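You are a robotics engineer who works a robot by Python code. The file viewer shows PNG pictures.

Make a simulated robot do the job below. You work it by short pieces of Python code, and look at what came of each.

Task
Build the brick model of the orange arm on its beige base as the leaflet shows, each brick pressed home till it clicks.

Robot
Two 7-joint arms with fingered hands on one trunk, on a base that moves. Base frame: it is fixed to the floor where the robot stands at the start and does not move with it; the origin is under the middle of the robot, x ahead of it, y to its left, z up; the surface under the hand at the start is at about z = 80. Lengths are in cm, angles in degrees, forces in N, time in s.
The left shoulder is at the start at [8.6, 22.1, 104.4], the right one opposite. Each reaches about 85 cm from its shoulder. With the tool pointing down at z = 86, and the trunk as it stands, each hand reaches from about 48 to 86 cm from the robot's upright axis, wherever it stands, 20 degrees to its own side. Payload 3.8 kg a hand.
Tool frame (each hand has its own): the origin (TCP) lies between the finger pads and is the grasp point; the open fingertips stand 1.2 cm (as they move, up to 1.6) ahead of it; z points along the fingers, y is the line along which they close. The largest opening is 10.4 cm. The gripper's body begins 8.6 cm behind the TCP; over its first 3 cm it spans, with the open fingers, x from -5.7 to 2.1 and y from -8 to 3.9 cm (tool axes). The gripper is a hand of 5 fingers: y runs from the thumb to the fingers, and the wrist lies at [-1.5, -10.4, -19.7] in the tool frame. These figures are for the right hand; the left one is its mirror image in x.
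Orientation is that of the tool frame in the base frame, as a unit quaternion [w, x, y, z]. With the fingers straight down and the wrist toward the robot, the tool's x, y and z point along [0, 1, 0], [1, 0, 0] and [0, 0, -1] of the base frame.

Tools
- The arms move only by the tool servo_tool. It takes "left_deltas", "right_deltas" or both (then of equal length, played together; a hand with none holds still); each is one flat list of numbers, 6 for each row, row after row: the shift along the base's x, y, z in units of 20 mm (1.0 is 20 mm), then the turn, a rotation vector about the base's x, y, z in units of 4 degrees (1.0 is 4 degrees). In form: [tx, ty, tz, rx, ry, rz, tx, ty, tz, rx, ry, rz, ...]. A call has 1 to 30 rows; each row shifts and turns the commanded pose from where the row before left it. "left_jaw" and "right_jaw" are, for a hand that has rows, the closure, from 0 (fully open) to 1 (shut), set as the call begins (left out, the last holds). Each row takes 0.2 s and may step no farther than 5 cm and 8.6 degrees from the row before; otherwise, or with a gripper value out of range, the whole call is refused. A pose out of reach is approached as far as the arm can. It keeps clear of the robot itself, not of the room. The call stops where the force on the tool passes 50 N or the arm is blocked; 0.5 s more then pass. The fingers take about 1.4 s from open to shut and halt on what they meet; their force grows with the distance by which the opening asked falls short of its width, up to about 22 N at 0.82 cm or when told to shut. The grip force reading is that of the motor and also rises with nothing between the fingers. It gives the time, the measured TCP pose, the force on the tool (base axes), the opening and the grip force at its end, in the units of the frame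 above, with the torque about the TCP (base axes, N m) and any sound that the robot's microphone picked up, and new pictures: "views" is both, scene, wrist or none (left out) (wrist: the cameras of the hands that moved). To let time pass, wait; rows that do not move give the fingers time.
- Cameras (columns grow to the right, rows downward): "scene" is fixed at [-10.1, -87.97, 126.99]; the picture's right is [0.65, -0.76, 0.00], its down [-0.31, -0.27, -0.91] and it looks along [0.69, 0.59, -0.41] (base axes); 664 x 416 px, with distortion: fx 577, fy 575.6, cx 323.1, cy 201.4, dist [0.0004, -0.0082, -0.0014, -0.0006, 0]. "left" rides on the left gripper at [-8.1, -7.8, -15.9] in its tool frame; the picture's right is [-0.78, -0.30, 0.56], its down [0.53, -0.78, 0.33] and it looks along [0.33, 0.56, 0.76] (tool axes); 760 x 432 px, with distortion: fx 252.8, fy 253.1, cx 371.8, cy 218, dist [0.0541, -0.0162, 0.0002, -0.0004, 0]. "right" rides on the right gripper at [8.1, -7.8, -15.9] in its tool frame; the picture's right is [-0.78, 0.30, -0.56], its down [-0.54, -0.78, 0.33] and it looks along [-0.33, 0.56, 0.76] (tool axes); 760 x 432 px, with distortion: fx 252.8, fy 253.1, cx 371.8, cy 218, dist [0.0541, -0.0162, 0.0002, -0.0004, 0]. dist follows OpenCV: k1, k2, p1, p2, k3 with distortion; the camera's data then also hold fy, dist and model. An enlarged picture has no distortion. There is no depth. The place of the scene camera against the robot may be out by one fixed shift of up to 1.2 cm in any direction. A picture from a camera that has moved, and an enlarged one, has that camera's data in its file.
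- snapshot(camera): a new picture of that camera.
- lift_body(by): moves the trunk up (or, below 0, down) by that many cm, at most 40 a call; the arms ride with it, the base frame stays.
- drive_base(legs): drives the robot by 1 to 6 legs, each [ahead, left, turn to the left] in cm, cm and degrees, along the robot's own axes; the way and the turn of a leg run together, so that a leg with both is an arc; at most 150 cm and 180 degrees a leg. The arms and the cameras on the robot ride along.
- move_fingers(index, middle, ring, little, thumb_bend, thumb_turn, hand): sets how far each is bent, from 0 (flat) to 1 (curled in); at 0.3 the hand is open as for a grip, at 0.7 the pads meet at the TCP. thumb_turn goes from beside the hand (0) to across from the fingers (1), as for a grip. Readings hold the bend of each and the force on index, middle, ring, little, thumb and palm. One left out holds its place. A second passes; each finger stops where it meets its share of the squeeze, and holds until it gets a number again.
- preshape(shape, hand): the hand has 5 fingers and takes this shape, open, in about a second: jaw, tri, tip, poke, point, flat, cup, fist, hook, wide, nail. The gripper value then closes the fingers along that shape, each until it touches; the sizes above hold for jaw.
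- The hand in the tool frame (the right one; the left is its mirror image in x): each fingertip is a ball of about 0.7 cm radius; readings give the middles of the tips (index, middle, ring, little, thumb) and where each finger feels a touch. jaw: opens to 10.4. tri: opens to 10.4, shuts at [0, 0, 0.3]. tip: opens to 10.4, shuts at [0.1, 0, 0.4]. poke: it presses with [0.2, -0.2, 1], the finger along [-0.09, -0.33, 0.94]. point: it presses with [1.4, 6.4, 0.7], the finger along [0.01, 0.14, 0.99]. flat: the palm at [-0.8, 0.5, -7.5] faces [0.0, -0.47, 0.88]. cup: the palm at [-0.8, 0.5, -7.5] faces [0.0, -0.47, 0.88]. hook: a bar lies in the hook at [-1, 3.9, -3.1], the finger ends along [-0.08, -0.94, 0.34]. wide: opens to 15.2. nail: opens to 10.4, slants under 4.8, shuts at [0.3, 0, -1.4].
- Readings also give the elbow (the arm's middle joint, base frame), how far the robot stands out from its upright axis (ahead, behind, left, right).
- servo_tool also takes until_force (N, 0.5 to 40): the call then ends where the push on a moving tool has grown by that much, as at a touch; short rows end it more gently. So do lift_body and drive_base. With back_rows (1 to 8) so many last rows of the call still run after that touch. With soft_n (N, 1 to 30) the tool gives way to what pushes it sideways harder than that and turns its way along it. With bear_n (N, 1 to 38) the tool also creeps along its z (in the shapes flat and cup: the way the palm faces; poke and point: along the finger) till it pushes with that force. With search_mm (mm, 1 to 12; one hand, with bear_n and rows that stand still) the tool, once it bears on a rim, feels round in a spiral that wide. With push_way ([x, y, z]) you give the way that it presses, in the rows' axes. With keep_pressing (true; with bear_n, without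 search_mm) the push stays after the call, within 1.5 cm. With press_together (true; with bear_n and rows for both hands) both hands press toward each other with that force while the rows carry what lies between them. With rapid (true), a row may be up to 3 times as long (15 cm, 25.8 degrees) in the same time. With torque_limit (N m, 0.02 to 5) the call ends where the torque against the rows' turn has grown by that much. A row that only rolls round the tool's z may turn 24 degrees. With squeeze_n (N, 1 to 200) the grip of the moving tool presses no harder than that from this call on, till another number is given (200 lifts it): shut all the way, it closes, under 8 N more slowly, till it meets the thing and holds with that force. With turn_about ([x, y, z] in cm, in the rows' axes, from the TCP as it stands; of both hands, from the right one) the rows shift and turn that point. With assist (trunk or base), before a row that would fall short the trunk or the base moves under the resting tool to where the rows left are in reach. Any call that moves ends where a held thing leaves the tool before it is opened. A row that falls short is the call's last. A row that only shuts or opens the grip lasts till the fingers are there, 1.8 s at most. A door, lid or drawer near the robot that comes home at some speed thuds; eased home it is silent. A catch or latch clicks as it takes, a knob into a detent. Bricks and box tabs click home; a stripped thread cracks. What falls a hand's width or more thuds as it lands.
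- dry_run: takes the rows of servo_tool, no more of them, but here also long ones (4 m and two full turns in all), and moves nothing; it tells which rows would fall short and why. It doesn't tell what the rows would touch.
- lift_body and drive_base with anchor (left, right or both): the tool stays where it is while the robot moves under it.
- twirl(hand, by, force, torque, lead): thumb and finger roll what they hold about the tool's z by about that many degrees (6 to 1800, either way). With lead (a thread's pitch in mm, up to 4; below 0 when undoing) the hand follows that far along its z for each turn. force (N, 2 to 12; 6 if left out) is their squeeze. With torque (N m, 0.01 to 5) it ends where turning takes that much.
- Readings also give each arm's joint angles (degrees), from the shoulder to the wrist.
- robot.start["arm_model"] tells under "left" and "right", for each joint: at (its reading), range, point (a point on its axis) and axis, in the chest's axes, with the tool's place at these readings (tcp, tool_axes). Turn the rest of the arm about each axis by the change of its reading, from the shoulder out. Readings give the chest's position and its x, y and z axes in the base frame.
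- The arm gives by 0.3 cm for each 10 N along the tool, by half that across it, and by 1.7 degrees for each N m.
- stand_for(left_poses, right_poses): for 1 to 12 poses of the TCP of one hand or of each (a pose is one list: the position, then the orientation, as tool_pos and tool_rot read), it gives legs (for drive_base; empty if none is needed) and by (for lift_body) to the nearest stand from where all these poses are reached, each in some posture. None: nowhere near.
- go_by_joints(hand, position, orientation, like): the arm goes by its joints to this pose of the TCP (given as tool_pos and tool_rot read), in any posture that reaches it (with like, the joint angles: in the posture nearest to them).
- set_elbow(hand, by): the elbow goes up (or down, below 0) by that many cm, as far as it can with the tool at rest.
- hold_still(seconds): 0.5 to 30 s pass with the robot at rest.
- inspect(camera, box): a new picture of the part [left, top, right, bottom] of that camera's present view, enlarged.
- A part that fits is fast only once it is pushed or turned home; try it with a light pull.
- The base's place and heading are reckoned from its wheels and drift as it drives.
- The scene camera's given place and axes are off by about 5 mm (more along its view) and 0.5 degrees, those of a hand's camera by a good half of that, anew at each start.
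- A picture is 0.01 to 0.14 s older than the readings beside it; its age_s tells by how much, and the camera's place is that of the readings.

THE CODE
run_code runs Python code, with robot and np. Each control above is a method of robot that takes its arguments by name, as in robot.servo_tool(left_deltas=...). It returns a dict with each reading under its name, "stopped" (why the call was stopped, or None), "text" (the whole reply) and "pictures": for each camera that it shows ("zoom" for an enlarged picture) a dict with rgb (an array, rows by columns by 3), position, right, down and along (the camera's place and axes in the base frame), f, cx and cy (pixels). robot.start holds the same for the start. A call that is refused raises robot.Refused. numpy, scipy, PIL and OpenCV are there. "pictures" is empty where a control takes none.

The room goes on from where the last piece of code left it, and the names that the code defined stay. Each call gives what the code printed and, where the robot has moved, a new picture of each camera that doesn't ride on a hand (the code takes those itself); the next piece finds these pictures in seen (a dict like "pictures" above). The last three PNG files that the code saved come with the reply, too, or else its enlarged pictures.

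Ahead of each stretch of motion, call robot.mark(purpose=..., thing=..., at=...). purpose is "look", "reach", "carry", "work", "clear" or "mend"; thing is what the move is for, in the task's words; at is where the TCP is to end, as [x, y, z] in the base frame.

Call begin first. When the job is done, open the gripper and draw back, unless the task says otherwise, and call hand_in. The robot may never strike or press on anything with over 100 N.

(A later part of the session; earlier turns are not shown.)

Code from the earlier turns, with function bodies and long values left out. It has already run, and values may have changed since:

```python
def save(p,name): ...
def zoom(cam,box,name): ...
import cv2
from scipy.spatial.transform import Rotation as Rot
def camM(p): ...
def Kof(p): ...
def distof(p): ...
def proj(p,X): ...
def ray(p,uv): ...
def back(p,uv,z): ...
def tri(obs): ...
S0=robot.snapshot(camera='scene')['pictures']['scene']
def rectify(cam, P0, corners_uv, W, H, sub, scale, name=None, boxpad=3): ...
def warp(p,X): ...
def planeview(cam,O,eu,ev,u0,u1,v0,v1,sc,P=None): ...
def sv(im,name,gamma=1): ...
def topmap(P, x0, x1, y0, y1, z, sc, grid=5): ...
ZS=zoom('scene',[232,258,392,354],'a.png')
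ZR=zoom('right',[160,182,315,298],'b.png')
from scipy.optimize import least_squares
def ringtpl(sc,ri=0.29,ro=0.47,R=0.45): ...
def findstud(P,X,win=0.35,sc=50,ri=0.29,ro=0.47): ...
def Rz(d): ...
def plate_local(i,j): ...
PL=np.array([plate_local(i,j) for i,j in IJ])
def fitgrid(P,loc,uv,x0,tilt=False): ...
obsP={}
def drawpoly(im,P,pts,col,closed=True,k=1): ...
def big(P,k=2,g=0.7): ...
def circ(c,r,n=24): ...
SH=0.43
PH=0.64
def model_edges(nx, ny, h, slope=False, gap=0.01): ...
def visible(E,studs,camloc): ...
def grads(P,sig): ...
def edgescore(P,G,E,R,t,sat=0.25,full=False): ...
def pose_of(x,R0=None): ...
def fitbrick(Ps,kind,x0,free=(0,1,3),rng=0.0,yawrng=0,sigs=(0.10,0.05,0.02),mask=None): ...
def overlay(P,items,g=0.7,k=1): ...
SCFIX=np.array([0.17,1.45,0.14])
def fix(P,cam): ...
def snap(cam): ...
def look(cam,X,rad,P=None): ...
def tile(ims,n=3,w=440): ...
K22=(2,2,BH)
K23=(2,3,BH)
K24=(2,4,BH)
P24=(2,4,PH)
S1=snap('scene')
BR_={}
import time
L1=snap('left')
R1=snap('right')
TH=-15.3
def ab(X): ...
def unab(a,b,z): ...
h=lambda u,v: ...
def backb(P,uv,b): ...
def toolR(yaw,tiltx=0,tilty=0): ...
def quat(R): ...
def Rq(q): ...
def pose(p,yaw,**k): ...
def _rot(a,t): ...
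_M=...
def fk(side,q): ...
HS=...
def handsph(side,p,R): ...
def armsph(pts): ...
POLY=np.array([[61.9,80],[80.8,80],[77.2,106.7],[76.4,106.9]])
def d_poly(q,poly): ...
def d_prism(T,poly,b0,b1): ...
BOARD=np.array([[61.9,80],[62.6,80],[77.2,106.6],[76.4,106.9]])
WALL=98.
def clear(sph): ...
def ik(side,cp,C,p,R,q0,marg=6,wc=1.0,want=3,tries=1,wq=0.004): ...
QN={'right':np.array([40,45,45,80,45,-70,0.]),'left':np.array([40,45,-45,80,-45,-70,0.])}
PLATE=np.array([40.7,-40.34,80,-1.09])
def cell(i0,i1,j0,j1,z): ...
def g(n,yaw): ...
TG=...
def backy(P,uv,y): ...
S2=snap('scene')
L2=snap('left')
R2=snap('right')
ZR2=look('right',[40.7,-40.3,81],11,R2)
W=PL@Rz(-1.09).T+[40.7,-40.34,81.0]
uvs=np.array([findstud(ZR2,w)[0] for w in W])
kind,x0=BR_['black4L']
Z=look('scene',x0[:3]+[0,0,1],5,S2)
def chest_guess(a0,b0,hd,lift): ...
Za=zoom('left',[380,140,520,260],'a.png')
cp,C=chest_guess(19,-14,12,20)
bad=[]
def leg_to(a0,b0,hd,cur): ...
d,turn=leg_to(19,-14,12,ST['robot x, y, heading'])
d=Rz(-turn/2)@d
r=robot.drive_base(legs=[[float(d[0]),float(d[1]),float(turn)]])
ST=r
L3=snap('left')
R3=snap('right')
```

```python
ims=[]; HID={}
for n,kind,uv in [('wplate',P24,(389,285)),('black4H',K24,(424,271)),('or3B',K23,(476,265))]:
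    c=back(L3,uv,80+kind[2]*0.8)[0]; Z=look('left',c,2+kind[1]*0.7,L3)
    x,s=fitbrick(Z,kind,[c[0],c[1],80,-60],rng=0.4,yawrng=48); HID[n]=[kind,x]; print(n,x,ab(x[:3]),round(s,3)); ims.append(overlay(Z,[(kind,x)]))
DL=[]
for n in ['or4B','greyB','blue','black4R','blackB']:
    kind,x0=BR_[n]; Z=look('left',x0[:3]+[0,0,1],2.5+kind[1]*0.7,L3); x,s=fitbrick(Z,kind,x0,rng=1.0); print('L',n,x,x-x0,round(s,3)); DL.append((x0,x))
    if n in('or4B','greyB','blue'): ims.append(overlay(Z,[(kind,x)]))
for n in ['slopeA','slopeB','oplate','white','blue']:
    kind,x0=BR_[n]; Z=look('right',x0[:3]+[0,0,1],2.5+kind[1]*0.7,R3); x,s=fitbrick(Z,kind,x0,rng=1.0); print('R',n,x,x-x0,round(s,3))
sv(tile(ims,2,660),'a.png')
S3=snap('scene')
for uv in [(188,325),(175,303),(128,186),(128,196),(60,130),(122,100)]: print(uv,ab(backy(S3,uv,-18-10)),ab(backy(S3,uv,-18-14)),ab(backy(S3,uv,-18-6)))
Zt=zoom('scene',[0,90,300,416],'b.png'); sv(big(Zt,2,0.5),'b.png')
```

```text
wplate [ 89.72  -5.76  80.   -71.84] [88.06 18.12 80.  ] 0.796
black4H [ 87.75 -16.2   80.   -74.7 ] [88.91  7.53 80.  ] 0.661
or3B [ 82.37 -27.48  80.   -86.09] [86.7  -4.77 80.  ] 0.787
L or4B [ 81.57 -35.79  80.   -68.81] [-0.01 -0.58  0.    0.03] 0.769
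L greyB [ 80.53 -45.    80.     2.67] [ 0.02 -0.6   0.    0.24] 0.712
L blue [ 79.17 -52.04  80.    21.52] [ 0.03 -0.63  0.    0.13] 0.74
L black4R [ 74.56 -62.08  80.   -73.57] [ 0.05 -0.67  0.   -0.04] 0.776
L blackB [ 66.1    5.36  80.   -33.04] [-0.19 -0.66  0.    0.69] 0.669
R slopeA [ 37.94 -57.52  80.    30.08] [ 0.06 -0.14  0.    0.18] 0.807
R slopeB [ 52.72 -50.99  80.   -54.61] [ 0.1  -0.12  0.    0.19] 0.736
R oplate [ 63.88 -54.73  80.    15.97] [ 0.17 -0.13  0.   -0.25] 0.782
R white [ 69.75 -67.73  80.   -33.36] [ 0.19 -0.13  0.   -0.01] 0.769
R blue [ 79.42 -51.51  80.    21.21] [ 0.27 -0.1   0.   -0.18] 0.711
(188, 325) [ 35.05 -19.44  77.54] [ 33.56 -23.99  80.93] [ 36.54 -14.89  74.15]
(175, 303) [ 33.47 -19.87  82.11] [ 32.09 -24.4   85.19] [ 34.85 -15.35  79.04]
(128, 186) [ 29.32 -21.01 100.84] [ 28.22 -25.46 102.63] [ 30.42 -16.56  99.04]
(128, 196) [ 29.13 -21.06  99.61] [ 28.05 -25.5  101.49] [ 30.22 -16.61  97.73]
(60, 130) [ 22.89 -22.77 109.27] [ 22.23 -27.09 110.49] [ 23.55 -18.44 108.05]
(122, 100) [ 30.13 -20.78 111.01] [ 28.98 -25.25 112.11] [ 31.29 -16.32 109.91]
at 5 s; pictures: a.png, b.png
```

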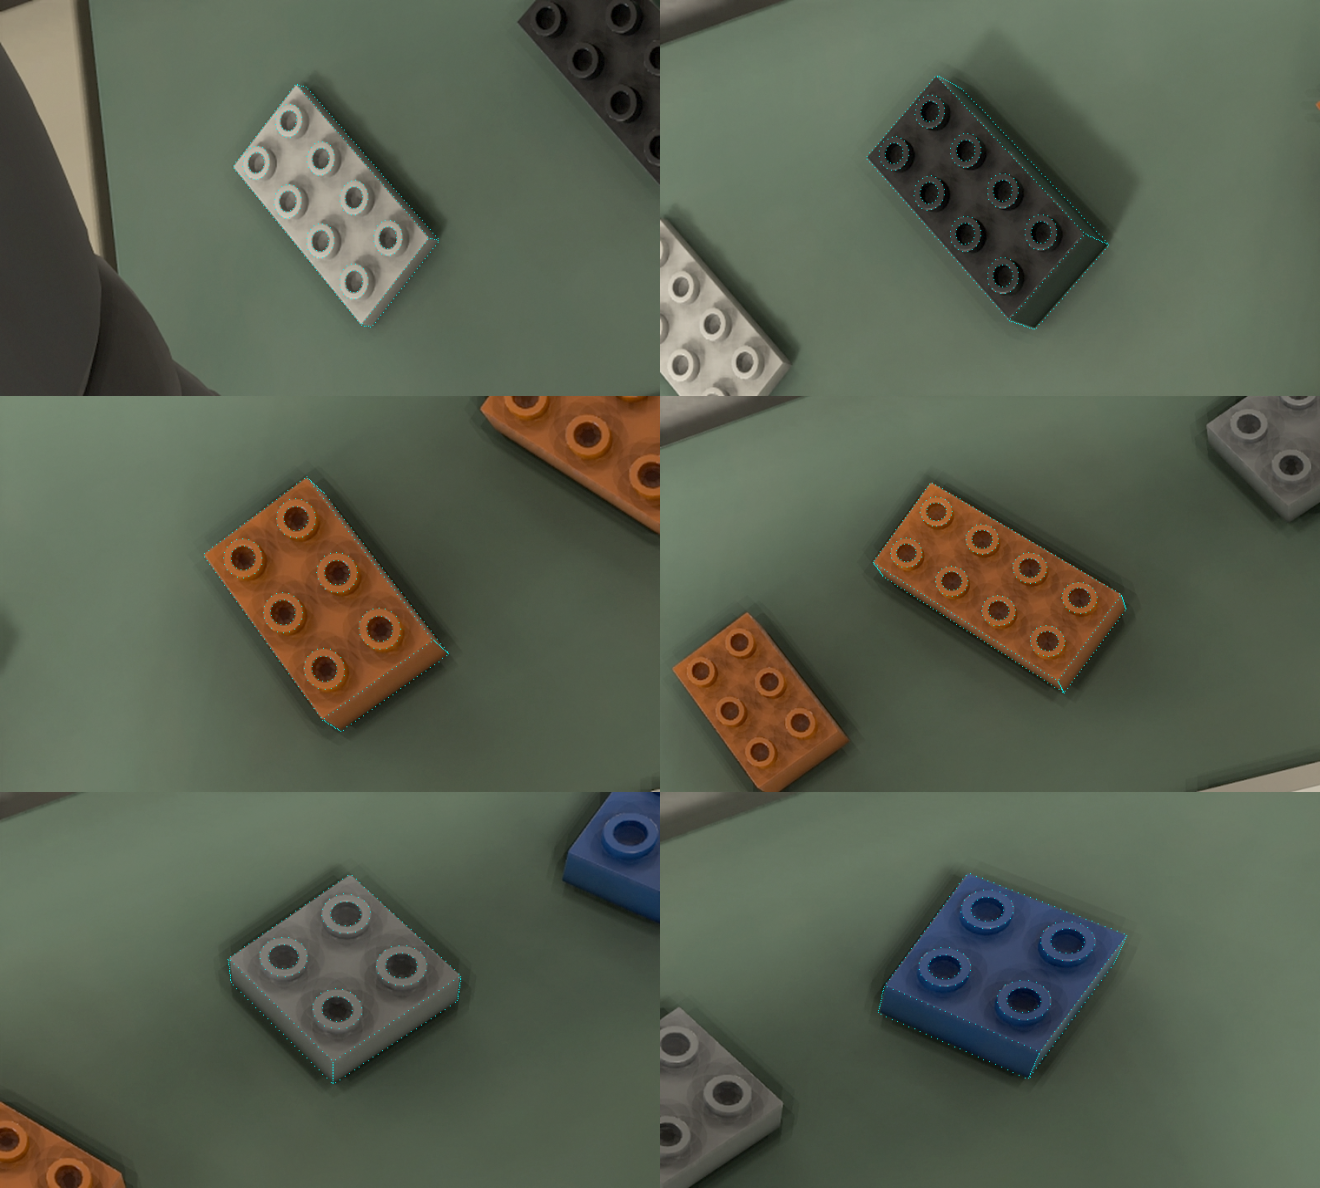

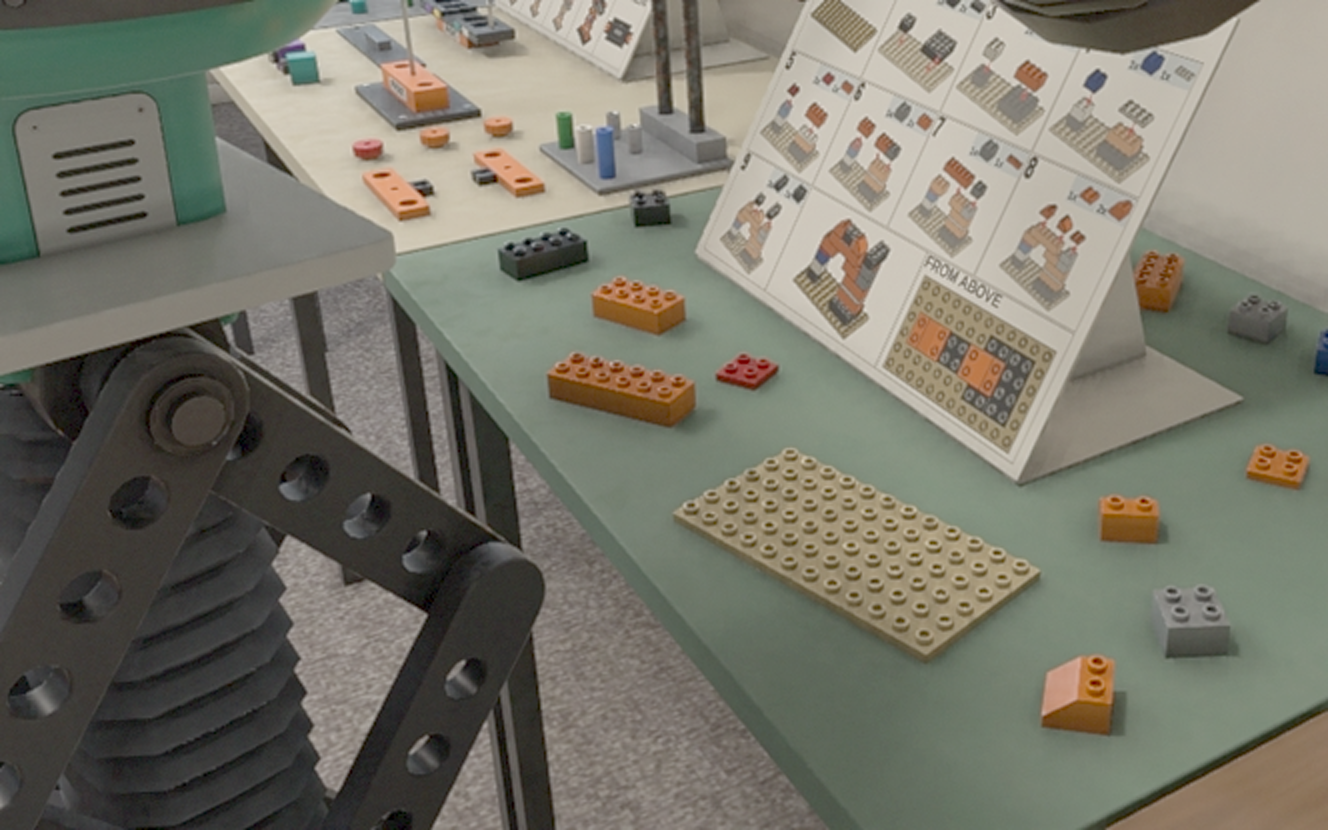

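```python
for n in HID: BR_[n]=[HID[n][0],HID[n][1]+[0,0.6,0,0]]
BR_['or3A'][1]=BR_['or3A'][1]+[0.1,0.45,0,0]; BR_['black4L'][1]=np.array([54.09,4.88,80,81.2])
def armsph(pts):
    S,E,W=pts[1],pts[3],pts[5]
    return np.array([[*(W+(E-W)*t),r] for t,r in[(0.08,3.8),(.16,3.4),(.24,3.4),(.32,3.4),(.4,3.4),(.48,3.5),(.56,3.6),(.65,3.8),(.75,3.8),(1,7.5)]]+[[*(E+(S-E)*.5),5]])
RODS=[(72.2,40),(72.4,34)]
def clear(sph):
    T=ab(sph[:,:3]); d=np.minimum(d_prism(T,BOARD,-28.5,14.5),WALL-T[:,0])
    d=np.minimum(d,np.minimum(d_prism(T,POLY,-20.2,-19.2),d_prism(T,POLY,5,6.2)))
    for a,b in RODS: d=np.minimum(d,np.hypot(np.hypot(T[:,0]-a,T[:,1]-b),np.maximum(T[:,2]-100.5,0))-0.8)
    return d-sph[:,3]
HS[12:16,3]=[3.8,4,4.2,4.2]
def basepen(a0,b0,hd):
    h=np.radians(hd); sup=16*abs(np.cos(h))+12*abs(np.sin(h))
    return [max(0,a0+sup-37.5),max(0,33.5-np.hypot(a0-42,b0+46)),max(0,33.5-np.hypot(a0-42,b0-21.5))]
def farplan(side,p,yaw,hd0,ty=20,tx=6,want=3.5,seed=0,fixbase=None,tries=3):
    m=_M[side]; lo=np.r_[m['rg'][:,0]+6,10,-30,-100,8,-ty-.01,-tx-.01]; hi=np.r_[m['rg'][:,1]-6,28,5,100,30,ty+.01,tx+.01]; lo[3]=14; best=None; rs=np.random.RandomState(seed)
    if fixbase is not None: lo[7:11]=np.array(fixbase)-0.01; hi[7:11]=np.array(fixbase)+0.01
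    def parts(x):
        cp,C=chest_guess(*x[7:11]); R=toolR(yaw,tiltx=x[12],tilty=x[11]); t,Rt,pts,_=fk(side,x[:7]); D=(C@Rt)@R.T
        return C@t+cp-p,np.array([D[2,1]-D[1,2],D[0,2]-D[2,0],D[1,0]-D[0,1],3-np.trace(D)])*20,clear(armsph(pts@C.T+cp)),clear(handsph(side,p,R)),pts@C.T+cp
    def f(x):
        ep,er,ca,ch,_=parts(x)
        return np.r_[ep*3,er*2,np.minimum(ca-want,0)*.5,np.minimum(ch-want,0)*.5,np.array(basepen(*x[7:10]))*3,x[11]*0.02,x[12]*0.05,x[9]*0.002,(x[10]-20)*0.01,(x[:7]-QN[side])*0.001]
    for k in range(tries):
        q0=np.array([40,100,(-20 if side=='right' else 20),60,0,-30,0.])+rs.randn(7)*(35 if k else 0)
        s=least_squares(f,np.clip(np.r_[q0,21,-12,hd0,20,0,0],lo+.005,hi-.005),bounds=(lo,hi),max_nfev=60,ftol=1e-4,xtol=1e-4)
        if best is None or s.cost<best.cost: best=s
    x=best.x; ep,er,ca,ch,pts=parts(x)
    return x,'err %.1f/%.1f arm %.1f hand %.1f(%d) base %s tilt y%.0f x%.0f q %s elbow %s wrist %s'%(np.linalg.norm(ep),np.linalg.norm(er),ca.min(),ch.min(),ch.argmin(),np.round(x[7:11]),x[11],x[12],np.round(x[:7]),np.round(ab(pts[3])),np.round(ab(pts[5])))
t0=time.time()
for n,opts in [('wplate',[('left',-72,-50)]),('black4H',[('left',-75,-60),('left',15,-60),('right',105,70)]),('or3B',[('left',-86,-70),('right',94,70)]),('or4B',[('left',-69,-70),('right',111,70)]),('greyB',[('right',2,60),('right',92,60),('left',-88,-70)]),('blue',[('right',21,30)])]:
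    for side,yaw,hd in opts:
        x,txt=farplan(side,np.r_[BR_[n][1][:2],81.5],yaw,hd,tries=2); print(n,side,yaw,txt)
print(time.time()-t0)
```

```text
wplate left -72 err 0.0/0.0 arm 3.5 hand 3.2(6) base [ 18. -12. -26.  18.] tilt y8 x-3 q [ 26.  57. -16.  48.  98. -54. -77.] elbow [ 49.  24. 109.] wrist [ 81.  28. 101.]
black4H left -75 err 0.0/0.0 arm 4.9 hand 1.9(6) base [ 14.   4. -42.  14.] tilt y-2 x-6 q [ 21.  59.  -9.  62.  92. -51. -49.] elbow [ 54.  31. 106.] wrist [ 84.  20. 100.]
black4H left 15 err 0.1/0.1 arm -2.9 hand 2.5(14) base [ 10. -30. -48.  19.] tilt y20 x-5 q [ 16.  72. -37.  41.  40. -48.  64.] elbow [ 52.  -3. 115.] wrist [ 81.  -3. 100.]
black4H right 105 err 0.0/0.0 arm 3.5 hand 3.4(15) base [ 23. -18.  81.  19.] tilt y-15 x2 q [ -15.   85.  -23.   70.  153.  -32. -109.] elbow [ 74. -22. 122.] wrist [ 90.  -2. 101.]
or3B left -86 err 0.1/0.1 arm 2.3 hand 2.6(16) base [ 22.  -5. -75.  29.] tilt y-15 x6 q [-39.  66.  -5.  51. 158. -43. -84.] elbow [ 68.  11. 125.] wrist [ 90.   6. 101.]
or3B right 94 err 0.0/0.0 arm 3.5 hand 3.4(16) base [ 22. -19.  74.  21.] tilt y-2 x4 q [ -9.  86. -32.  69. 150. -39. -95.] elbow [ 72. -29. 123.] wrist [ 90. -12. 102.]
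or4B left -69 err 0.0/0.0 arm -2.6 hand 1.7(16) base [ 13. -29. -51.  19.] tilt y-6 x-2 q [  3.  73. -24.  43. 141. -46. -74.] elbow [ 55.  -1. 116.] wrist [ 84.  -1. 101.]
or4B right 111 err 0.0/0.0 arm 3.2 hand 3.1(16) base [ 21. -20.  72.  26.] tilt y-14 x4 q [ -13.   77.  -32.   57.  158.  -45. -135.] elbow [ 70. -33. 125.] wrist [ 91. -22. 102.]
greyB right 2 err 0.0/0.0 arm 3.8 hand 0.8(6) base [ 18. -18.  43.  16.] tilt y20 x5 q [ 17.  73. -30.  77.  85. -32.  23.] elbow [ 57. -48. 113.] wrist [ 83. -32. 100.]
greyB right 92 err 0.0/0.0 arm 5.7 hand 3.4(15) base [ 18. -22.  53.  16.] tilt y-11 x1 q [  20.   76.  -35.   62.  128.  -54. -100.] elbow [ 63. -46. 114.] wrist [ 90. -32. 101.]
greyB left -88 err 0.0/0.0 arm -2.6 hand 1.0(16) base [ 12. -29. -60.  20.] tilt y2 x-6 q [  6.  68. -20.  33. 141. -54. -94.] elbow [ 57.  -9. 115.] wrist [ 87.  -9. 100.]
blue right 21 err 0.0/0.0 arm 3.5 hand 1.3(6) base [ 18. -15.  33.  17.] tilt y-11 x-6 q [ 23.  67. -37.  79.  52. -28.  11.] elbow [ 52. -50. 112.] wrist [ 79. -34. 100.]
14.522953510284424
at 5 s; pictures: none, as the robot has not moved
```

```python
R0T=np.array([[0,1,0],[1,0,0],[0,0,-1.]]).T
O2W=np.array([-0.1,0.12,0.0])  # dx,dy,dtheta about the plate centre
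PIV=np.array([40.7,-40.3,0])
def o2w(p): return (np.asarray(p,float)-PIV)@Rz(O2W[2]).T+PIV+[O2W[0],O2W[1],0]
def w2o(p): return (np.asarray(p,float)-PIV-[O2W[0],O2W[1],0])@Rz(O2W[2])+PIV
HE={'left':np.zeros(6),'right':np.zeros(6)}
def applyhe(P,he):
    P=dict(P); M=camM(P).T; M=Rot.from_matrix(M).as_matrix()
    P['position']=P['position']+M@he[:3]; M=M@Rot.from_rotvec(np.radians(he[3:])).as_matrix()
    P['right'],P['down'],P['along']=M.T; return P
def applyo(P,o):
    P=dict(P); R=Rz(o[2]); P['position']=(P['position']-PIV)@R.T+PIV+[o[0],o[1],0]
    for k in('right','down','along'): P[k]=R@P[k]
    return P
def fix(P,cam):
    raw=P.get('raw') or {k:v for k,v in P.items() if k!='rgb'}; rgb=P.get('rgb'); P=dict(raw)
    if cam=='scene': P['position']=P['position']+SCFIX
    else: P=applyo(applyhe(P,HE[cam]),O2W)
    P['raw']=raw; P['rgb']=rgb; P['cam']=cam
    return P
def cur(side): return o2w(ST[side+'_tool_pos']),Rz(O2W[2])@Rq(ST[side+'_tool_rot'])
def eul(R):
    z,x,y=Rot.from_matrix(R0T.T@R).as_euler('ZXY',degrees=True); return np.array([-z,y,x])  # yaw,ty,tx
def RofE(e): return toolR(e[0],tiltx=e[2],tilty=e[1])
def chest(): return o2w(ST['chest position']),Rz(O2W[2])@Rot.from_matrix(np.array(ST['chest axes']).T).as_matrix()
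def traj(side,wps,v=4.6,w=7.8,sm=3,start=None):
    p,R=start or cur(side); x=np.r_[p,eul(R)]; T=[0];X=[x]
    for wp in wps:
        e=np.atleast_1d(wp[1]).astype(float) if wp[1] is not None else X[-1][3:]
        if len(e)==1: e=np.r_[e,0,0]
        y=np.r_[wp[0],e]; vv=wp[2] if len(wp)>2 else v
        if len(X)==1:
            while y[3]-X[0][3]>230: X[0][3]+=360
            while y[3]-X[0][3]<-230: X[0][3]-=360
        d=y-X[-1]; T.append(T[-1]+max(np.linalg.norm(d[:3])/vv,np.linalg.norm(d[3:])/w,1e-3)); X.append(y)
    n=int(np.ceil(T[-1])); X=np.array(X); ts=np.arange(n+1)*T[-1]/n
    Y=np.array([np.interp(ts,T,X[:,k]) for k in range(6)]).T
    if sm>1:
        Y=np.vstack([[Y[0]]*(sm-1),Y,[Y[-1]]*(sm-1)]); Y=np.array([Y[i:i+sm].mean(0) for i in range(len(Y)-sm+1)])
    return Y
def rows_of(Y):
    out=[]; Ro=Rz(-O2W[2])
    for a,b in zip(Y[:-1],Y[1:]):
        out.append(np.r_[Ro@(b[:3]-a[:3])/2,Ro@Rot.from_matrix(RofE(b[3:])@RofE(a[3:]).T).as_rotvec(degrees=True)/4])
    return np.array(out)
def check(side,Y,dry=True):
    c=[clear(handsph(side,y[:3],RofE(y[3:]))) for y in Y]; k=int(np.argmin([a.min() for a in c]))
    cp,C=chest(); q=np.array(ST[side+'_joint angles'],float); ca=[];es=[]
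    for y in Y[1:]:
        q,e,cl,pts=ik(side,cp,C,y[:3],RofE(y[3:]),q,marg=2,wc=0); ca.append(cl); es.append(e)
    print('rows',len(Y)-1,'hand clr %.1f at row %d sph %d; arm clr %.1f at %d; ikerr %.1f; q_end'%(c[k].min(),k,c[k].argmin(),min(ca),np.argmin(ca),max(es)),np.round(q))
    if dry:
        r=rows_of(Y)
        if len(r)>30:
            idx=np.round(np.linspace(0,len(Y)-1,31)).astype(int); r=rows_of(Y[idx])
        print(robot.dry_run(**{side+'_deltas':r.ravel().tolist()})['text'])
def brief(r,sides):
    for s in sides:
        p,R=cur(s); print(s,'t%.1f'%r['time'],'p',p,'e',eul(R),'F',r[s+'_ft_force'],'T',r[s+'_torque'],'w',r[s+'_gripper_width'],'gf',r[s+'_grip_force'],'ff',r[s+'_finger forces'])
    ex=[l for l in r['text'].split('\n') if not any(l.startswith(k) for k in('time','left_','right_','trunk','robot x','stands','chest'))]
    if r['stopped'] or ex: print('  STOP:',r['stopped'],'|',ex)
def upd(r):
    global ST
    ST={**ST,**{k:v for k,v in r.items() if k!='pictures'}}; return r
def servo(side,rows,jaw=None,**kw):
    rows=np.asarray(rows,float).reshape(-1,6)
    for i in range(0,len(rows),30):
        a={side+'_deltas':rows[i:i+30].ravel().tolist()}
        if jaw is not None and i==0: a[side+'_jaw']=float(jaw)
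        r=upd(robot.servo_tool(**a,**kw)); brief(r,[side])
        if r['stopped']: break
    return r
def go(side,wps,jaw=None,v=4.6,w=7.8,sm=3,**kw): return servo(side,rows_of(traj(side,wps,v,w,sm)),jaw,**kw)
def jw(opening): return 1-opening/10.4
def mark(purpose,thing,at): robot.mark(purpose=purpose,thing=thing,at=[float(v) for v in w2o(at)])
x=BR_['blackB'][1]
wps=[(unab(66,16,116),-18),(np.r_[x[:2],104],x[3]),(np.r_[x[:2],88],x[3])]
Y=traj('left',wps); check('left',Y)
Y2=traj('left',wps+[(np.r_[x[:2],82],x[3]),(np.r_[x[:2],87],x[3]),(unab(52,5,88),-20),(cell(1,2,2,3,6),-1),(cell(1,2,2,3,2.6),-1)]); check('left',Y2)
```

```text
rows 15 hand clr 5.5 at row 15 sph 5; arm clr 19.3 at 14; ikerr 0.0; q_end [ 12.  29.  -3.  97.  45. -71. -24.]
every row is in reach
left fingertips at the last pose, as now bent (base frame): [[70.8, 2.4, 87.9], [71.8, 3.7, 87.8], [72.9, 5.1, 88.2], [73.4, 6.5, 90.1], [61.4, 9.4, 88.0]]
rows 28 hand clr 2.4 at row 17 sph 5; arm clr 18.9 at 13; ikerr 0.0; q_end [-14. -15. -54.  98. -51. -76.  52.]
every row is in reach
left fingertips at the last pose, as now bent (base frame): [[46.6, -34.6, 82.4], [46.8, -32.9, 82.3], [46.9, -31.2, 82.7], [46.6, -29.7, 84.6], [34.9, -33.8, 82.5]]
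at 5 s; pictures: scene
```

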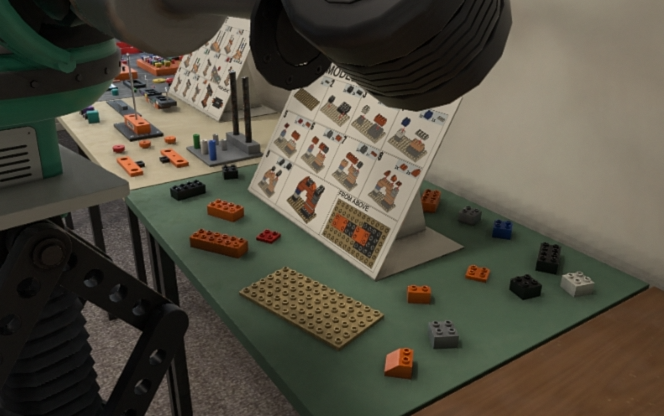

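```python
x=BR_['blackB'][1]
mark('reach','black 2x2 brick',np.r_[x[:2],82])
r=upd(robot.preshape(shape='tri',hand='left')); print(r['left_fingertips'],r['left_bend'])
r=go('left',[(unab(66,16,116),-18),(np.r_[x[:2],104],x[3]),(np.r_[x[:2],86],x[3])],jaw=jw(5.6))
print(r['left_fingertips'],r['left_bend'],r['left_joint angles'],r['left_elbow'])
P=snap('left'); sv(P['rgb'],'a.png',0.7)
Z=look('left',x[:3]+[0,0,1],4,P); xf,s=fitbrick(Z,K22,x,rng=0.6); print(xf,xf-x,s); xg,s=fitbrick(Z,K22,xf,free=(0,1,2,3),sigs=(0.05,0.02)); print(xg,s); sv(overlay(Z,[(K22,xg)]),'b.png')
ZL4=Z;L4=P
```

```text
[[-0.84, 5.8, 0.32], [0.96, 5.85, 0.38], [2.49, -0.77, -5.03], [3.72, -0.92, -5.59], [-0.01, -5.94, 0.23]] [0.31, 0.3, 0.92, 0.92, 0.3, 0.97]
left t9.8 p [66.3   5.74 85.82] e [-33.69  -0.09   0.31] F [0.1, -0.5, -0.9] T [-0.01, 0.0, 0.04] w 5.6 gf 0.0 ff [0.1, 0.0, 0.0, 0.0, 0.0, 0.1]
  STOP: None | ["left joints allow a turn about the tool's z of: [140.0, -210.0]"]
[[-0.92, 3.43, 0.34], [0.97, 3.51, 0.38], [2.51, -0.69, -5.49], [3.53, -0.76, -6.14], [0.08, -3.59, 0.27]] [0.48, 0.48, 0.95, 0.96, 0.48, 1.0] [16.9, 46.1, -22.7, 95.1, 55.6, -55.4, -12.8] [27.37, 23.31, 106.94]
[ 67.05   9.26  80.   -91.84] [  0.77   3.24   0.   -58.11] 0.22593345531135495
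[ 66.88   9.18  80.29 -91.88] 0.231702264745563
at 10 s; pictures: scene, a.png, b.png
```

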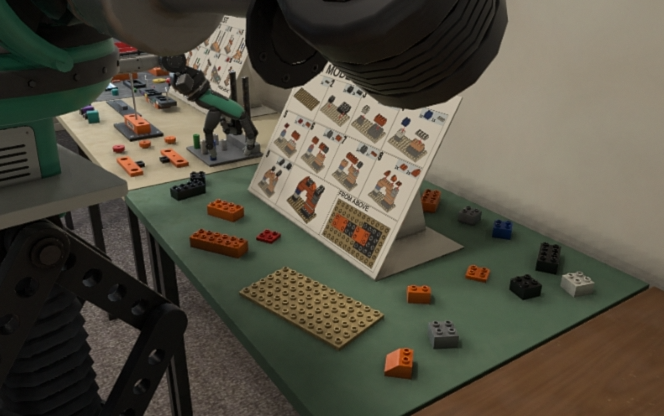

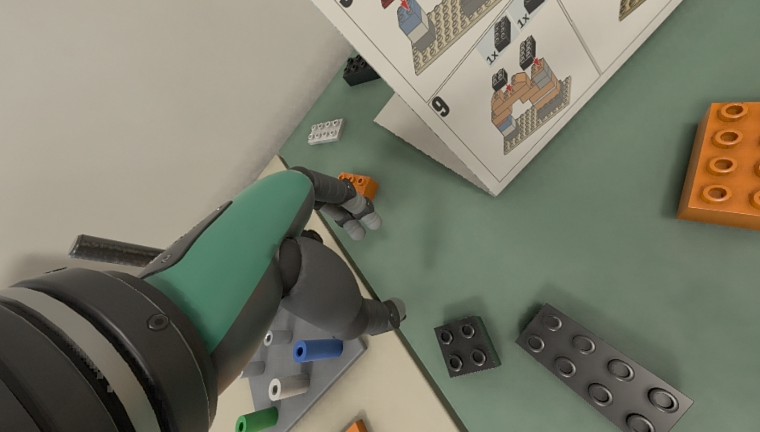

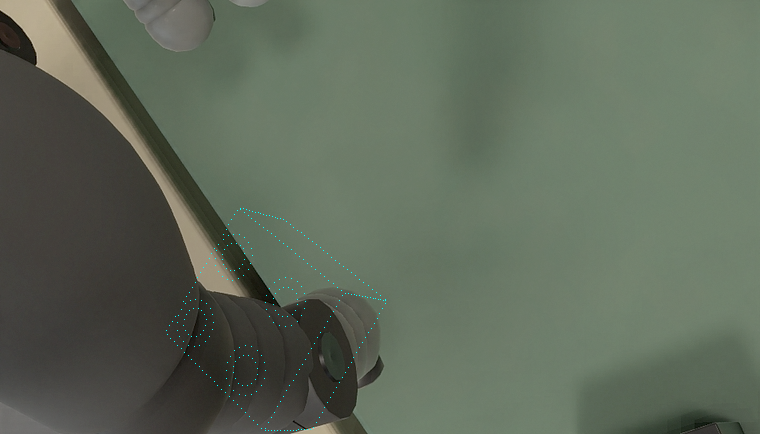

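```python
print(r['text'])
c=back(L4,(465,345),82)[0]; Z=look('left',c,4,L4); xf,s=fitbrick(Z,K22,[c[0],c[1],80,0],rng=0.6,yawrng=42); print(xf,s); sv(overlay(Z,[(K22,xf)]),'a.png')
S4=snap('scene')
for n,(kind,x0) in BR_.items():
    if n in('wplate','black4H','or3B','or3A','blackB'): continue
    Z=look('scene',x0[:3]+[0,0,1],2+kind[1]*0.7,S4); x,s=fitbrick(Z,kind,x0,sigs=(0.05,0.02)); print(n,x-x0,round(s,2))
for n in ['wplate','black4L','or4A','or3A']:
    kind,x0=BR_[n]; Z=look('left',x0[:3]+[0,0,1],2+kind[1]*0.7,L4); x,s=fitbrick(Z,kind,x0,rng=0.6); print('L',n,x-x0,round(s,2))
Zt=zoom('scene',[130,20,310,210],'b.png'); sv(big(Zt,2,0.6),'b.png')
```

```text
time: 9.8
left_tool_pos: [66.4, 5.62, 85.82]
left_tool_rot: [-0.002, 0.882, 0.472, -0.002]
left_ft_force: [0.1, -0.5, -0.9]
left_torque: [-0.01, 0.0, 0.04]
left_gripper_width: 5.6
left_grip_force: 0.0
left_shape: tri
left_bend: [0.48, 0.48, 0.95, 0.96, 0.48, 1.0]
left_finger forces: [0.1, 0.0, 0.0, 0.0, 0.0, 0.1]
left_fingertips: [[-0.92, 3.43, 0.34], [0.97, 3.51, 0.38], [2.51, -0.69, -5.49], [3.53, -0.76, -6.14], [0.08, -3.59, 0.27]]
left_joint angles: [16.9, 46.1, -22.7, 95.1, 55.6, -55.4, -12.8]
left_elbow: [27.37, 23.31, 106.94]
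right_tool_pos: [44.53, -68.54, 132.45]
right_tool_rot: [0.0, 0.729, 0.684, 0.001]
right_ft_force: [-0.6, -0.4, -0.8]
right_torque: [-0.06, 0.03, 0.01]
right_gripper_width: 10.38
right_grip_force: 0.1
right_shape: jaw
right_bend: [0.3, 0.3, 0.3, 0.3, 0.3, 0.97]
right_finger forces: [0.1, 0.0, 0.1, 0.0, 0.1, 0.0]
right_fingertips: [[0.58, 5.83, 0.3], [-1.09, 5.87, 0.42], [-2.77, 5.88, 0.03], [-4.34, 5.75, -1.92], [0.02, -5.92, 0.17]]
right_joint angles: [10.9, 81.6, 47.3, 103.7, 87.1, -109.7, 8.0]
right_elbow: [15.89, -69.53, 124.59]
left joints allow a turn about the tool's z of: [140.0, -210.0]
trunk travel left (down, up): [-33.7, 12.0]
robot x, y, heading: [14.54, -17.96, -3.8]
stands out: [56.8, 38.4, 50.1, 57.0]
chest position: [12.69, -18.13, 126.68]
chest axes: [[0.9971, -0.065, -0.0393], [0.0651, 0.9979, 0.0], [0.0392, -0.0026, 0.9992]]
[58.26  7.96 80.   52.52] 0.7013648970754378
slopeA [ 0.   -0.    0.   -0.02] 0.82
greyA [-0.01  0.01  0.    0.4 ] 0.69
slopeB [ 0. -0.  0. -0.] 0.8
oplate [-0.   -0.    0.    0.03] 0.81
blackA [-0.01 -0.    0.   -0.02] 0.79
white [0.   0.01 0.   0.03] 0.76
black4R [0.01 0.01 0.   0.02] 0.76
blue [-0.   -0.    0.    0.01] 0.77
greyB [-0.   -0.    0.   -0.15] 0.68
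or4B [ 0.01  0.    0.   -0.01] 0.71
red [-0.    0.01  0.    0.01] 0.81
or6 [-0.01 -0.01  0.    0.06] 0.8
or4A [-0.    0.    0.   -0.03] 0.81
black4L [ 0.01 -0.    0.   -0.07] 0.82
L wplate [-0.18 -0.52  0.   -0.08] 0.77
L black4L [-0.27 -0.6   0.    0.04] 0.55
L or4A [-0.24 -0.57  0.    0.14] 0.42
L or3A [-0.41 -0.56  0.   -0.4 ] 0.45
at 10 s; pictures: a.png, b.png
```

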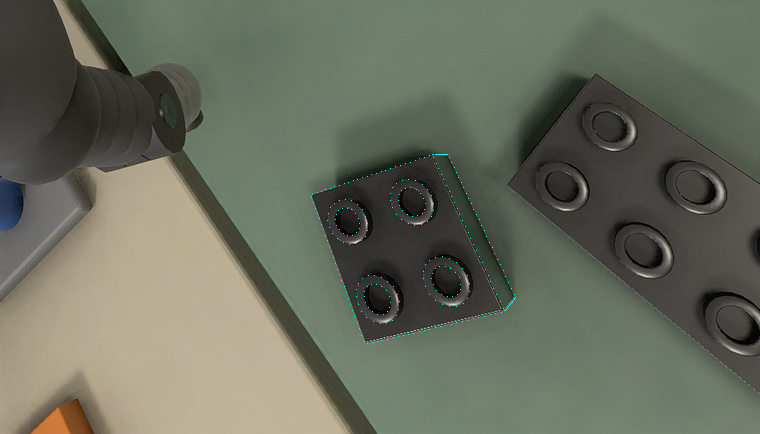

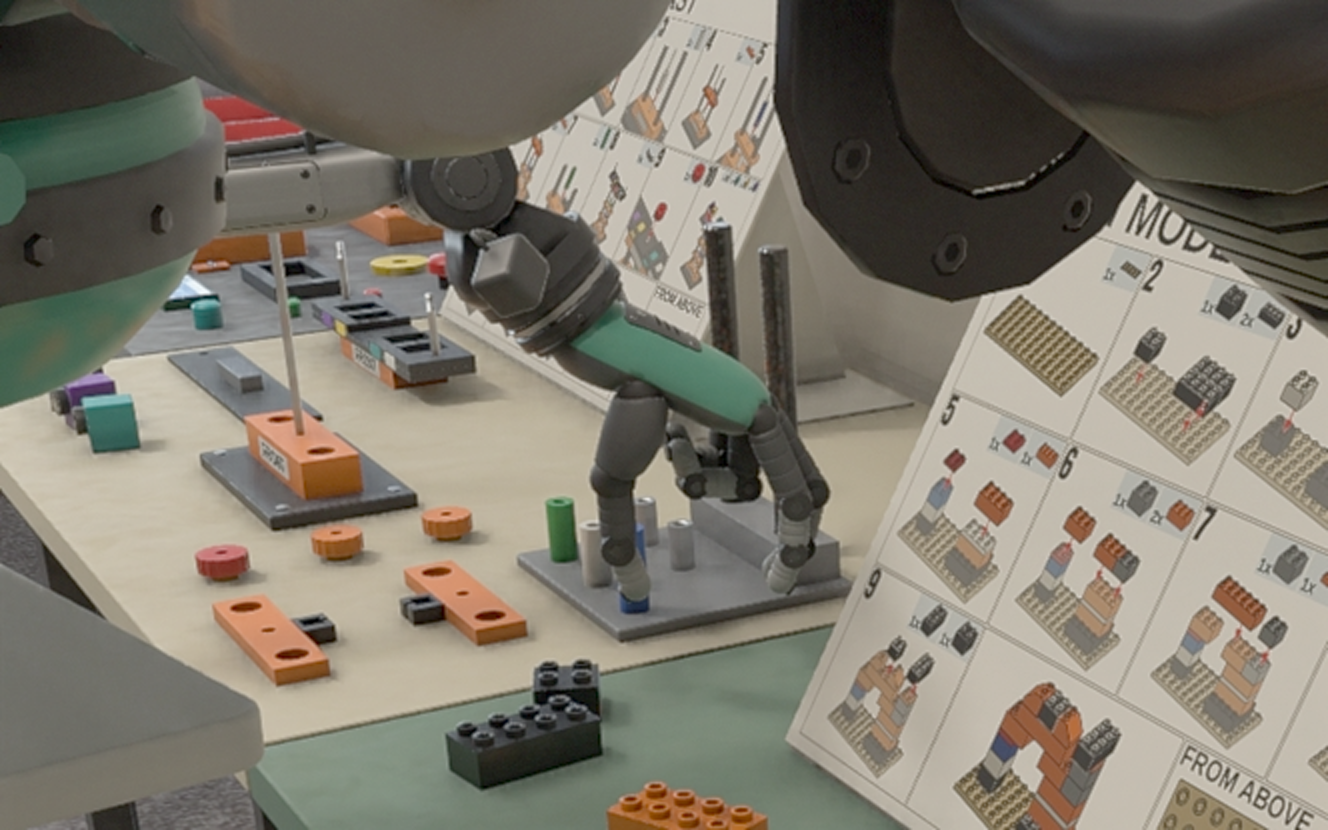

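```python
OBS=[]; PICS={}; STAND=1
def rawof(P): return P.get('raw') or {k:v for k,v in P.items() if k!='rgb'}
def addobs(cam,stand,pid,P,name,loc,uv,sig):
    OBS.append(dict(cam=cam,stand=stand,pid=pid,raw=rawof(P),name=name,loc=np.atleast_2d(loc),uv=np.atleast_2d(uv),sig=sig)); PICS[pid]=cam
def addfit(cam,stand,pid,P,name,kind,x,sig=0.025):
    L=kind[1]*0.6; loc=np.array([[0,L,kind[2]+0.2],[0,-L,kind[2]+0.2]]); R,t=pose_of(x)
    addobs(cam,stand,pid,P,name,loc,proj(P,loc@R.T+t),sig*P['f']/((t-P['position'])@P['along']))
# earlier fits
S1r=dict(S1); S1r['raw']={k:v for k,v in S0.items() if k!='rgb'}
for n,(k,x) in BR_.items():
    if n not in('wplate','black4H','or3B','or3A'): addfit('scene',0,'S',S1r,n,k,x)
for n,x in dict(black4L=[53.96,4.39,80,81.49],or3A=[77.6,.76,80,98.44],blackB=[66.17,5.62,80,-33.09],or4A=[52.53,-8.92,80,9.35],red=[51.31,-21.7,80,13.23]).items(): addfit('left',0,'L1',L1,n,BR_[n][0],x)
for n,x in dict(or6=[43.39,-17.52,80,15.83],or4A=[52.74,-8.34,80,9.03],red=[51.44,-21.15,80,13.21],slopeA=[37.84,-57.33,80,29.91],slopeB=[52.6,-50.84,80,-54.68],greyA=[46.04,-58.56,80,44.69],oplate=[63.74,-54.58,80,15.75],black4R=[74.55,-61.36,80,-74.06]).items(): addfit('right',0,'R1',R1,n,BR_[n][0],x)
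for n,x in dict(wplate=[89.72,-5.76,80,-71.84],black4H=[87.75,-16.2,80,-74.7],or3B=[82.37,-27.48,80,-86.09],or4B=[81.57,-35.79,80,-68.81],greyB=[80.53,-45,80,2.67],blue=[79.17,-52.04,80,21.52],black4R=[74.56,-62.08,80,-73.57],blackB=[66.1,5.36,80,-33.04]).items(): addfit('left',1,'L3',L3,n,BR_[n][0],x)
for n,x in dict(slopeA=[37.94,-57.52,80,30.08],slopeB=[52.72,-50.99,80,-54.61],oplate=[63.88,-54.73,80,15.97],white=[69.75,-67.73,80,-33.36],blue=[79.42,-51.51,80,21.21]).items(): addfit('right',1,'R3',R3,n,BR_[n][0],x)
for n in ['wplate','black4L','or4A']:
    kind,x0=BR_[n]; Z=look('left',x0[:3]+[0,0,1],2+kind[1]*0.7,L4); x,s=fitbrick(Z,kind,x0+[-0.24,-0.57,0,0],free=(0,1,2,3),mask=(lambda E:E[:,2]>0.5)); print(n,x-x0,s); addfit('left',1,'L4',Z,n,kind,x)
PLT=PL+[0,0,PH+SH]
addobs('scene',0,'S',ZS,'plate',PLT[::5],obsP['S'][::5],0.15); addobs('right',0,'R1',ZR,'plate',PLT[::5],obsP['R'][::5],0.15); addobs('right',0,'R2',ZR2,'plate',PLT[::5],uvs[::5],0.15)
OBJ={n:np.array(v[1],float) for n,v in BR_.items()}; OBJ['plate']=PLATE.copy()
STANDS={0:np.zeros(3),1:O2W.copy()}; HE['scene']=np.r_[camM(S0)@SCFIX,0,0,0]; ZT=80.; PERR={}
def bundle(verbose=True,psig=(0.04,0.12)):
    global ZT,O2W
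    names=sorted({o['name'] for o in OBS}); sts=sorted({o['stand'] for o in OBS if o['stand']>0}); pids=sorted({o['pid'] for o in OBS if o['cam']!='scene'})
    x0=np.r_[HE['left'],HE['right'],HE['scene'],ZT,np.concatenate([STANDS[s] for s in sts]),np.concatenate([OBJ[n][[0,1,3]] for n in names]),np.concatenate([PERR.get(p,np.zeros(6)) for p in pids])]
    iS={s:19+3*i for i,s in enumerate(sts)}; b=19+3*len(sts); iO={n:b+3*i for i,n in enumerate(names)}; b+=3*len(names); iP={p:b+6*i for i,p in enumerate(pids)}; iC={'left':0,'right':6,'scene':12}
    def res(o,x):
        he=x[iC[o['cam']]:iC[o['cam']]+6]
        if o['cam']!='scene': he=he+x[iP[o['pid']]:iP[o['pid']]+6]
        P=applyhe(o['raw'],he)
        if o['cam']!='scene' and o['stand']>0: P=applyo(P,x[iS[o['stand']]:iS[o['stand']]+3])
        k=iO[o['name']]; X=o['loc']@Rz(x[k+2]).T+[x[k],x[k+1],x[18]]
        return ((proj(P,X)-o['uv'])/o['sig']).ravel()
    sg=np.full(len(x0),1e3); mu=x0.copy(); sg[:12]=[.25,.25,.35,.3,.3,.3]*2; sg[12:18]=[1,1,1,.5,.5,.5]; mu[:18]=0; sg[18]=0.15; mu[18]=80; sg[b:]=([psig[0]]*3+[psig[1]]*3)*len(pids); mu[b:]=0
    x=x0.copy()
    for it in range(4):
        H=np.diag(1/sg**2); gv=(x-mu)/sg**2; rs=[]
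        for o in OBS:
            idx=list(range(iC[o['cam']],iC[o['cam']]+6))+[18]+list(range(iO[o['name']],iO[o['name']]+3))
            if o['cam']!='scene':
                idx+=list(range(iP[o['pid']],iP[o['pid']]+6))
                if o['stand']>0: idx+=list(range(iS[o['stand']],iS[o['stand']]+3))
            r0=res(o,x); J=np.zeros((len(r0),len(idx)))
            for j,i in enumerate(idx):
                y=x.copy(); y[i]+=1e-3; J[:,j]=(res(o,y)-r0)/1e-3
            wgt=1/(1+(r0/3)**2) if it else np.ones(len(r0)); H[np.ix_(idx,idx)]+=J.T@(J*wgt[:,None]); gv[idx]+=J.T@(r0*wgt); rs.append(np.sqrt(np.mean(r0**2)))
        x=x-np.linalg.solve(H,gv)
    sd=np.sqrt(np.diag(np.linalg.inv(H)))
    for c in iC: HE[c]=x[iC[c]:iC[c]+6]
    ZT=x[18]
    for s in sts: STANDS[s]=x[iS[s]:iS[s]+3]
    for n in names: OBJ[n]=np.array([x[iO[n]],x[iO[n]+1],ZT,x[iO[n]+2]])
    for p in pids: PERR[p]=x[iP[p]:iP[p]+6]
    O2W=STANDS[STAND].copy()
    if verbose:
        for c in iC: print(c,HE[c],'sd',sd[iC[c]:iC[c]+6])
        print('ZT %.2f sd %.2f'%(ZT,sd[18]),'O2W',O2W,'rms %.2f max %.2f'%(np.mean(rs),np.max(rs)),[(OBS[i]['pid'],OBS[i]['name']) for i in np.where(np.array(rs)>2.5)[0]],'plate',OBJ['plate'])
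def fix(P,cam):
    raw=rawof(P); rgb=P.get('rgb'); P=applyhe(raw,HE[cam])
    if cam!='scene': P=applyo(P,O2W)
    P['raw']=raw; P['rgb']=rgb; P['cam']=cam
    return P
bundle()
print({n:OBJ[n] for n in OBJ})
P=snap('left'); Z=look('left',[58.3,8,81],4,P); xf,s=fitbrick(Z,K22,[58.5,8.4,ZT,-37.5],rng=0.4); print(xf,s)
Zs_=look('scene',[58.3,8,81],4); print(fitbrick(Zs_,K22,xf,mask=lambda E:E[:,2]>1))
tips=np.array(ST['left_fingertips']); p,R=cur('left'); Z=look('left',p,5,P); im=big(Z,1)
for t in tips[[0,1,4]]:
    X=R@t+p; u=proj(Z,X)[0]; cv2.circle(im,(int(u[0]),int(u[1])),int(0.7*Z['f']/((X-Z['position'])@Z['along'])),(0,255,255),1)
sv(im,'a.png')
```

```text
wplate [-0.07 -0.53 -0.07 -0.03] 0.8111023030113907
black4L [-0.27 -0.58  0.02 -0.47] 0.5397655324443036
or4A [-0.22 -0.53  0.03 -0.34] 0.40668097325404684
left [ 0.04  0.08 -0.06  0.05  0.    0.14] sd [0.14 0.16 0.14 0.11 0.11 0.14]
right [ 0.23  0.21 -0.01 -0.2   0.04 -0.12] sd [0.17 0.15 0.17 0.11 0.09 0.12]
scene [-0.79 -0.32  0.45  0.04  0.   -0.06] sd [0.3  0.13 0.16 0.02 0.13 0.06]
ZT 79.98 sd 0.12 O2W [0.07 0.13 0.08] rms 0.26 max 0.84 [] plate [ 40.46 -40.83  79.98  -1.05]
{'slopeA': array([ 37.65, -57.87,  79.98,  30.05]), 'greyA': array([ 45.88, -59.11,  79.98,  44.64]), 'slopeB': array([ 52.42, -51.33,  79.98, -54.6 ]), 'oplate': array([ 63.56, -55.07,  79.98,  16.02]), 'blackA': array([ 63.77, -62.55,  79.98, -27.98]), 'white': array([ 69.45, -68.05,  79.98, -33.23]), 'black4R': array([ 74.4 , -61.86,  79.98, -73.68]), 'blue': array([ 79.04, -51.84,  79.98,  21.39]), 'greyB': array([ 80.41, -44.81,  79.98,   2.55]), 'or4B': array([ 81.47, -35.61,  79.98, -68.88]), 'red': array([ 51.17, -21.66,  79.98,  13.19]), 'or6': array([ 43.13, -18.02,  79.98,  15.91]), 'or4A': array([52.43, -8.88, 79.98,  8.9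 ]), 'blackB': array([ 66.09,   5.62,  79.98, -33.33]), 'black4L': array([53.86,  4.43, 79.98, 81.03]), 'or3A': array([77.51,  0.74, 79.98, 98.32]), 'wplate': array([ 89.69,  -5.59,  79.98, -71.95]), 'black4H': array([ 87.7 , -16.02,  79.98, -74.82]), 'or3B': array([ 82.29, -27.3 ,  79.98, -86.21]), 'plate': array([ 40.46, -40.83,  79.98,  -1.05])}
[ 58.29   8.07  79.98 -37.54] 0.7185010201533569
(array([ 59.06,   7.88,  79.98, -39.08]), np.float64(0.8378185353901867))
at 10 s; pictures: a.png
```

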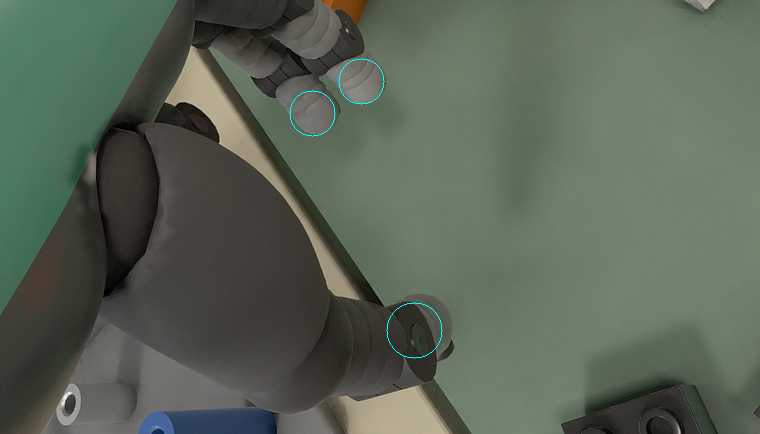

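```python
Z=look('left',[58.3,8,81],3); Zs_=look('scene',[58.3,8,81],3.5)
xs,s=fitbrick(Zs_,K22,xf,mask=lambda E:E[:,2]>1); print(xs,s)
xl,s=fitbrick(Z,K22,xf,free=(0,1,2,3)); print(xl,s)
sv(overlay(Z,[(K22,xf)]),'a.png',0.8); sv(overlay(Zs_,[(K22,xs)]),'b.png',0.8); sv(overlay(Zs_,[(K22,xf)]),'c.png',0.8)
```

```text
[ 59.06   7.87  79.98 -38.97] 0.8371927729614465
[ 58.32   8.11  79.82 -37.74] 0.7568543728471621
at 10 s; pictures: a.png, b.png, c.png
```

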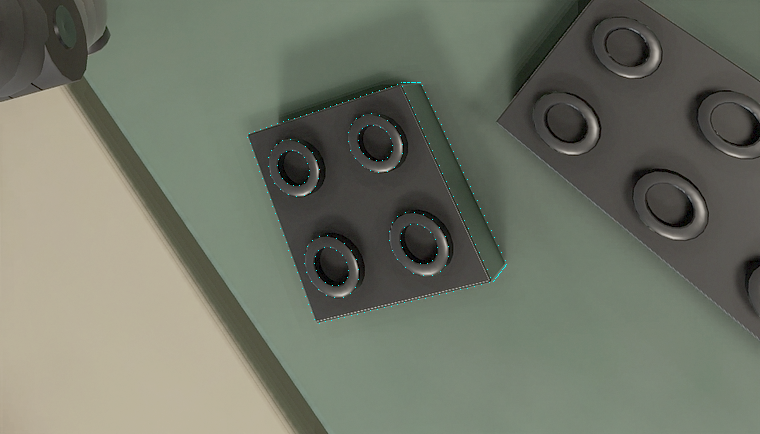

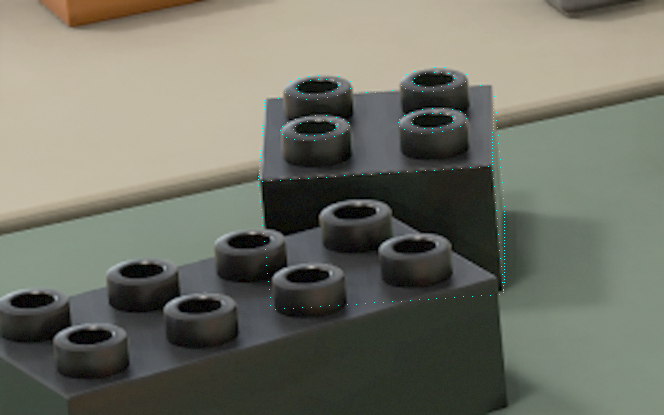

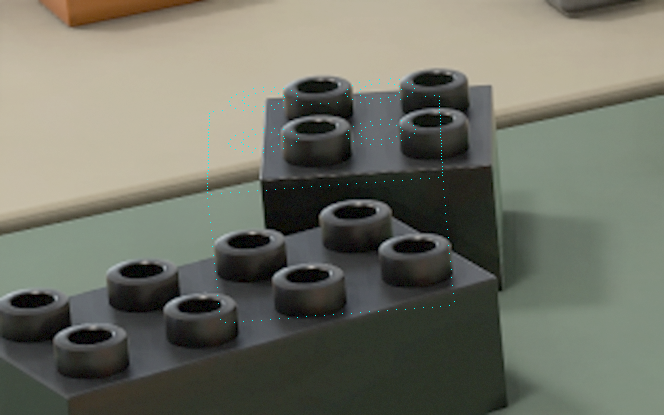

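```python
for n in BR_:
    if n!='blackB': BR_[n][1]=OBJ[n].copy()
PLATE=OBJ['plate'].copy()
mark('reach','black 2x2 brick',[58.3,8.1,81.6])
r=go('left',[([58.3,8.1,85.5],-37.7)],v=3.5,sm=2)
P=snap('left'); sv(P['rgb'],'a.png',0.7)
Z=look('left',[58.3,8,81],4,P); xl,s=fitbrick(Z,K22,[58.3,8.1,ZT,-37.7],rng=1.0); print(xl,s); sv(overlay(Z,[(K22,xl)]),'b.png')
Zs_=look('scene',[58.3,8,81],3.5); xs,s=fitbrick(Zs_,K22,xl,rng=0.6,mask=lambda E:E[:,2]>1); print(xs,s); sv(overlay(Zs_,[(K22,xs)]),'c.png')
```

```text
left t11.3 p [58.33  8.49 85.55] e [-37.36   0.31  -0.41] F [0.2, 0.5, 0.7] T [-0.03, 0.08, 0.01] w 5.6 gf 0.1 ff [0.0, 0.1, 0.0, 0.0, 0.0, 0.0]
  STOP: None | ["left joints allow a turn about the tool's z of: [170.0, -150.0]"]
[ 58.28   8.17  79.98 -37.79] 0.706341648757442
[ 58.48   8.04  79.98 -37.95] 0.8339828954073938
at 11 s; pictures: scene, a.png, b.png, c.png
```

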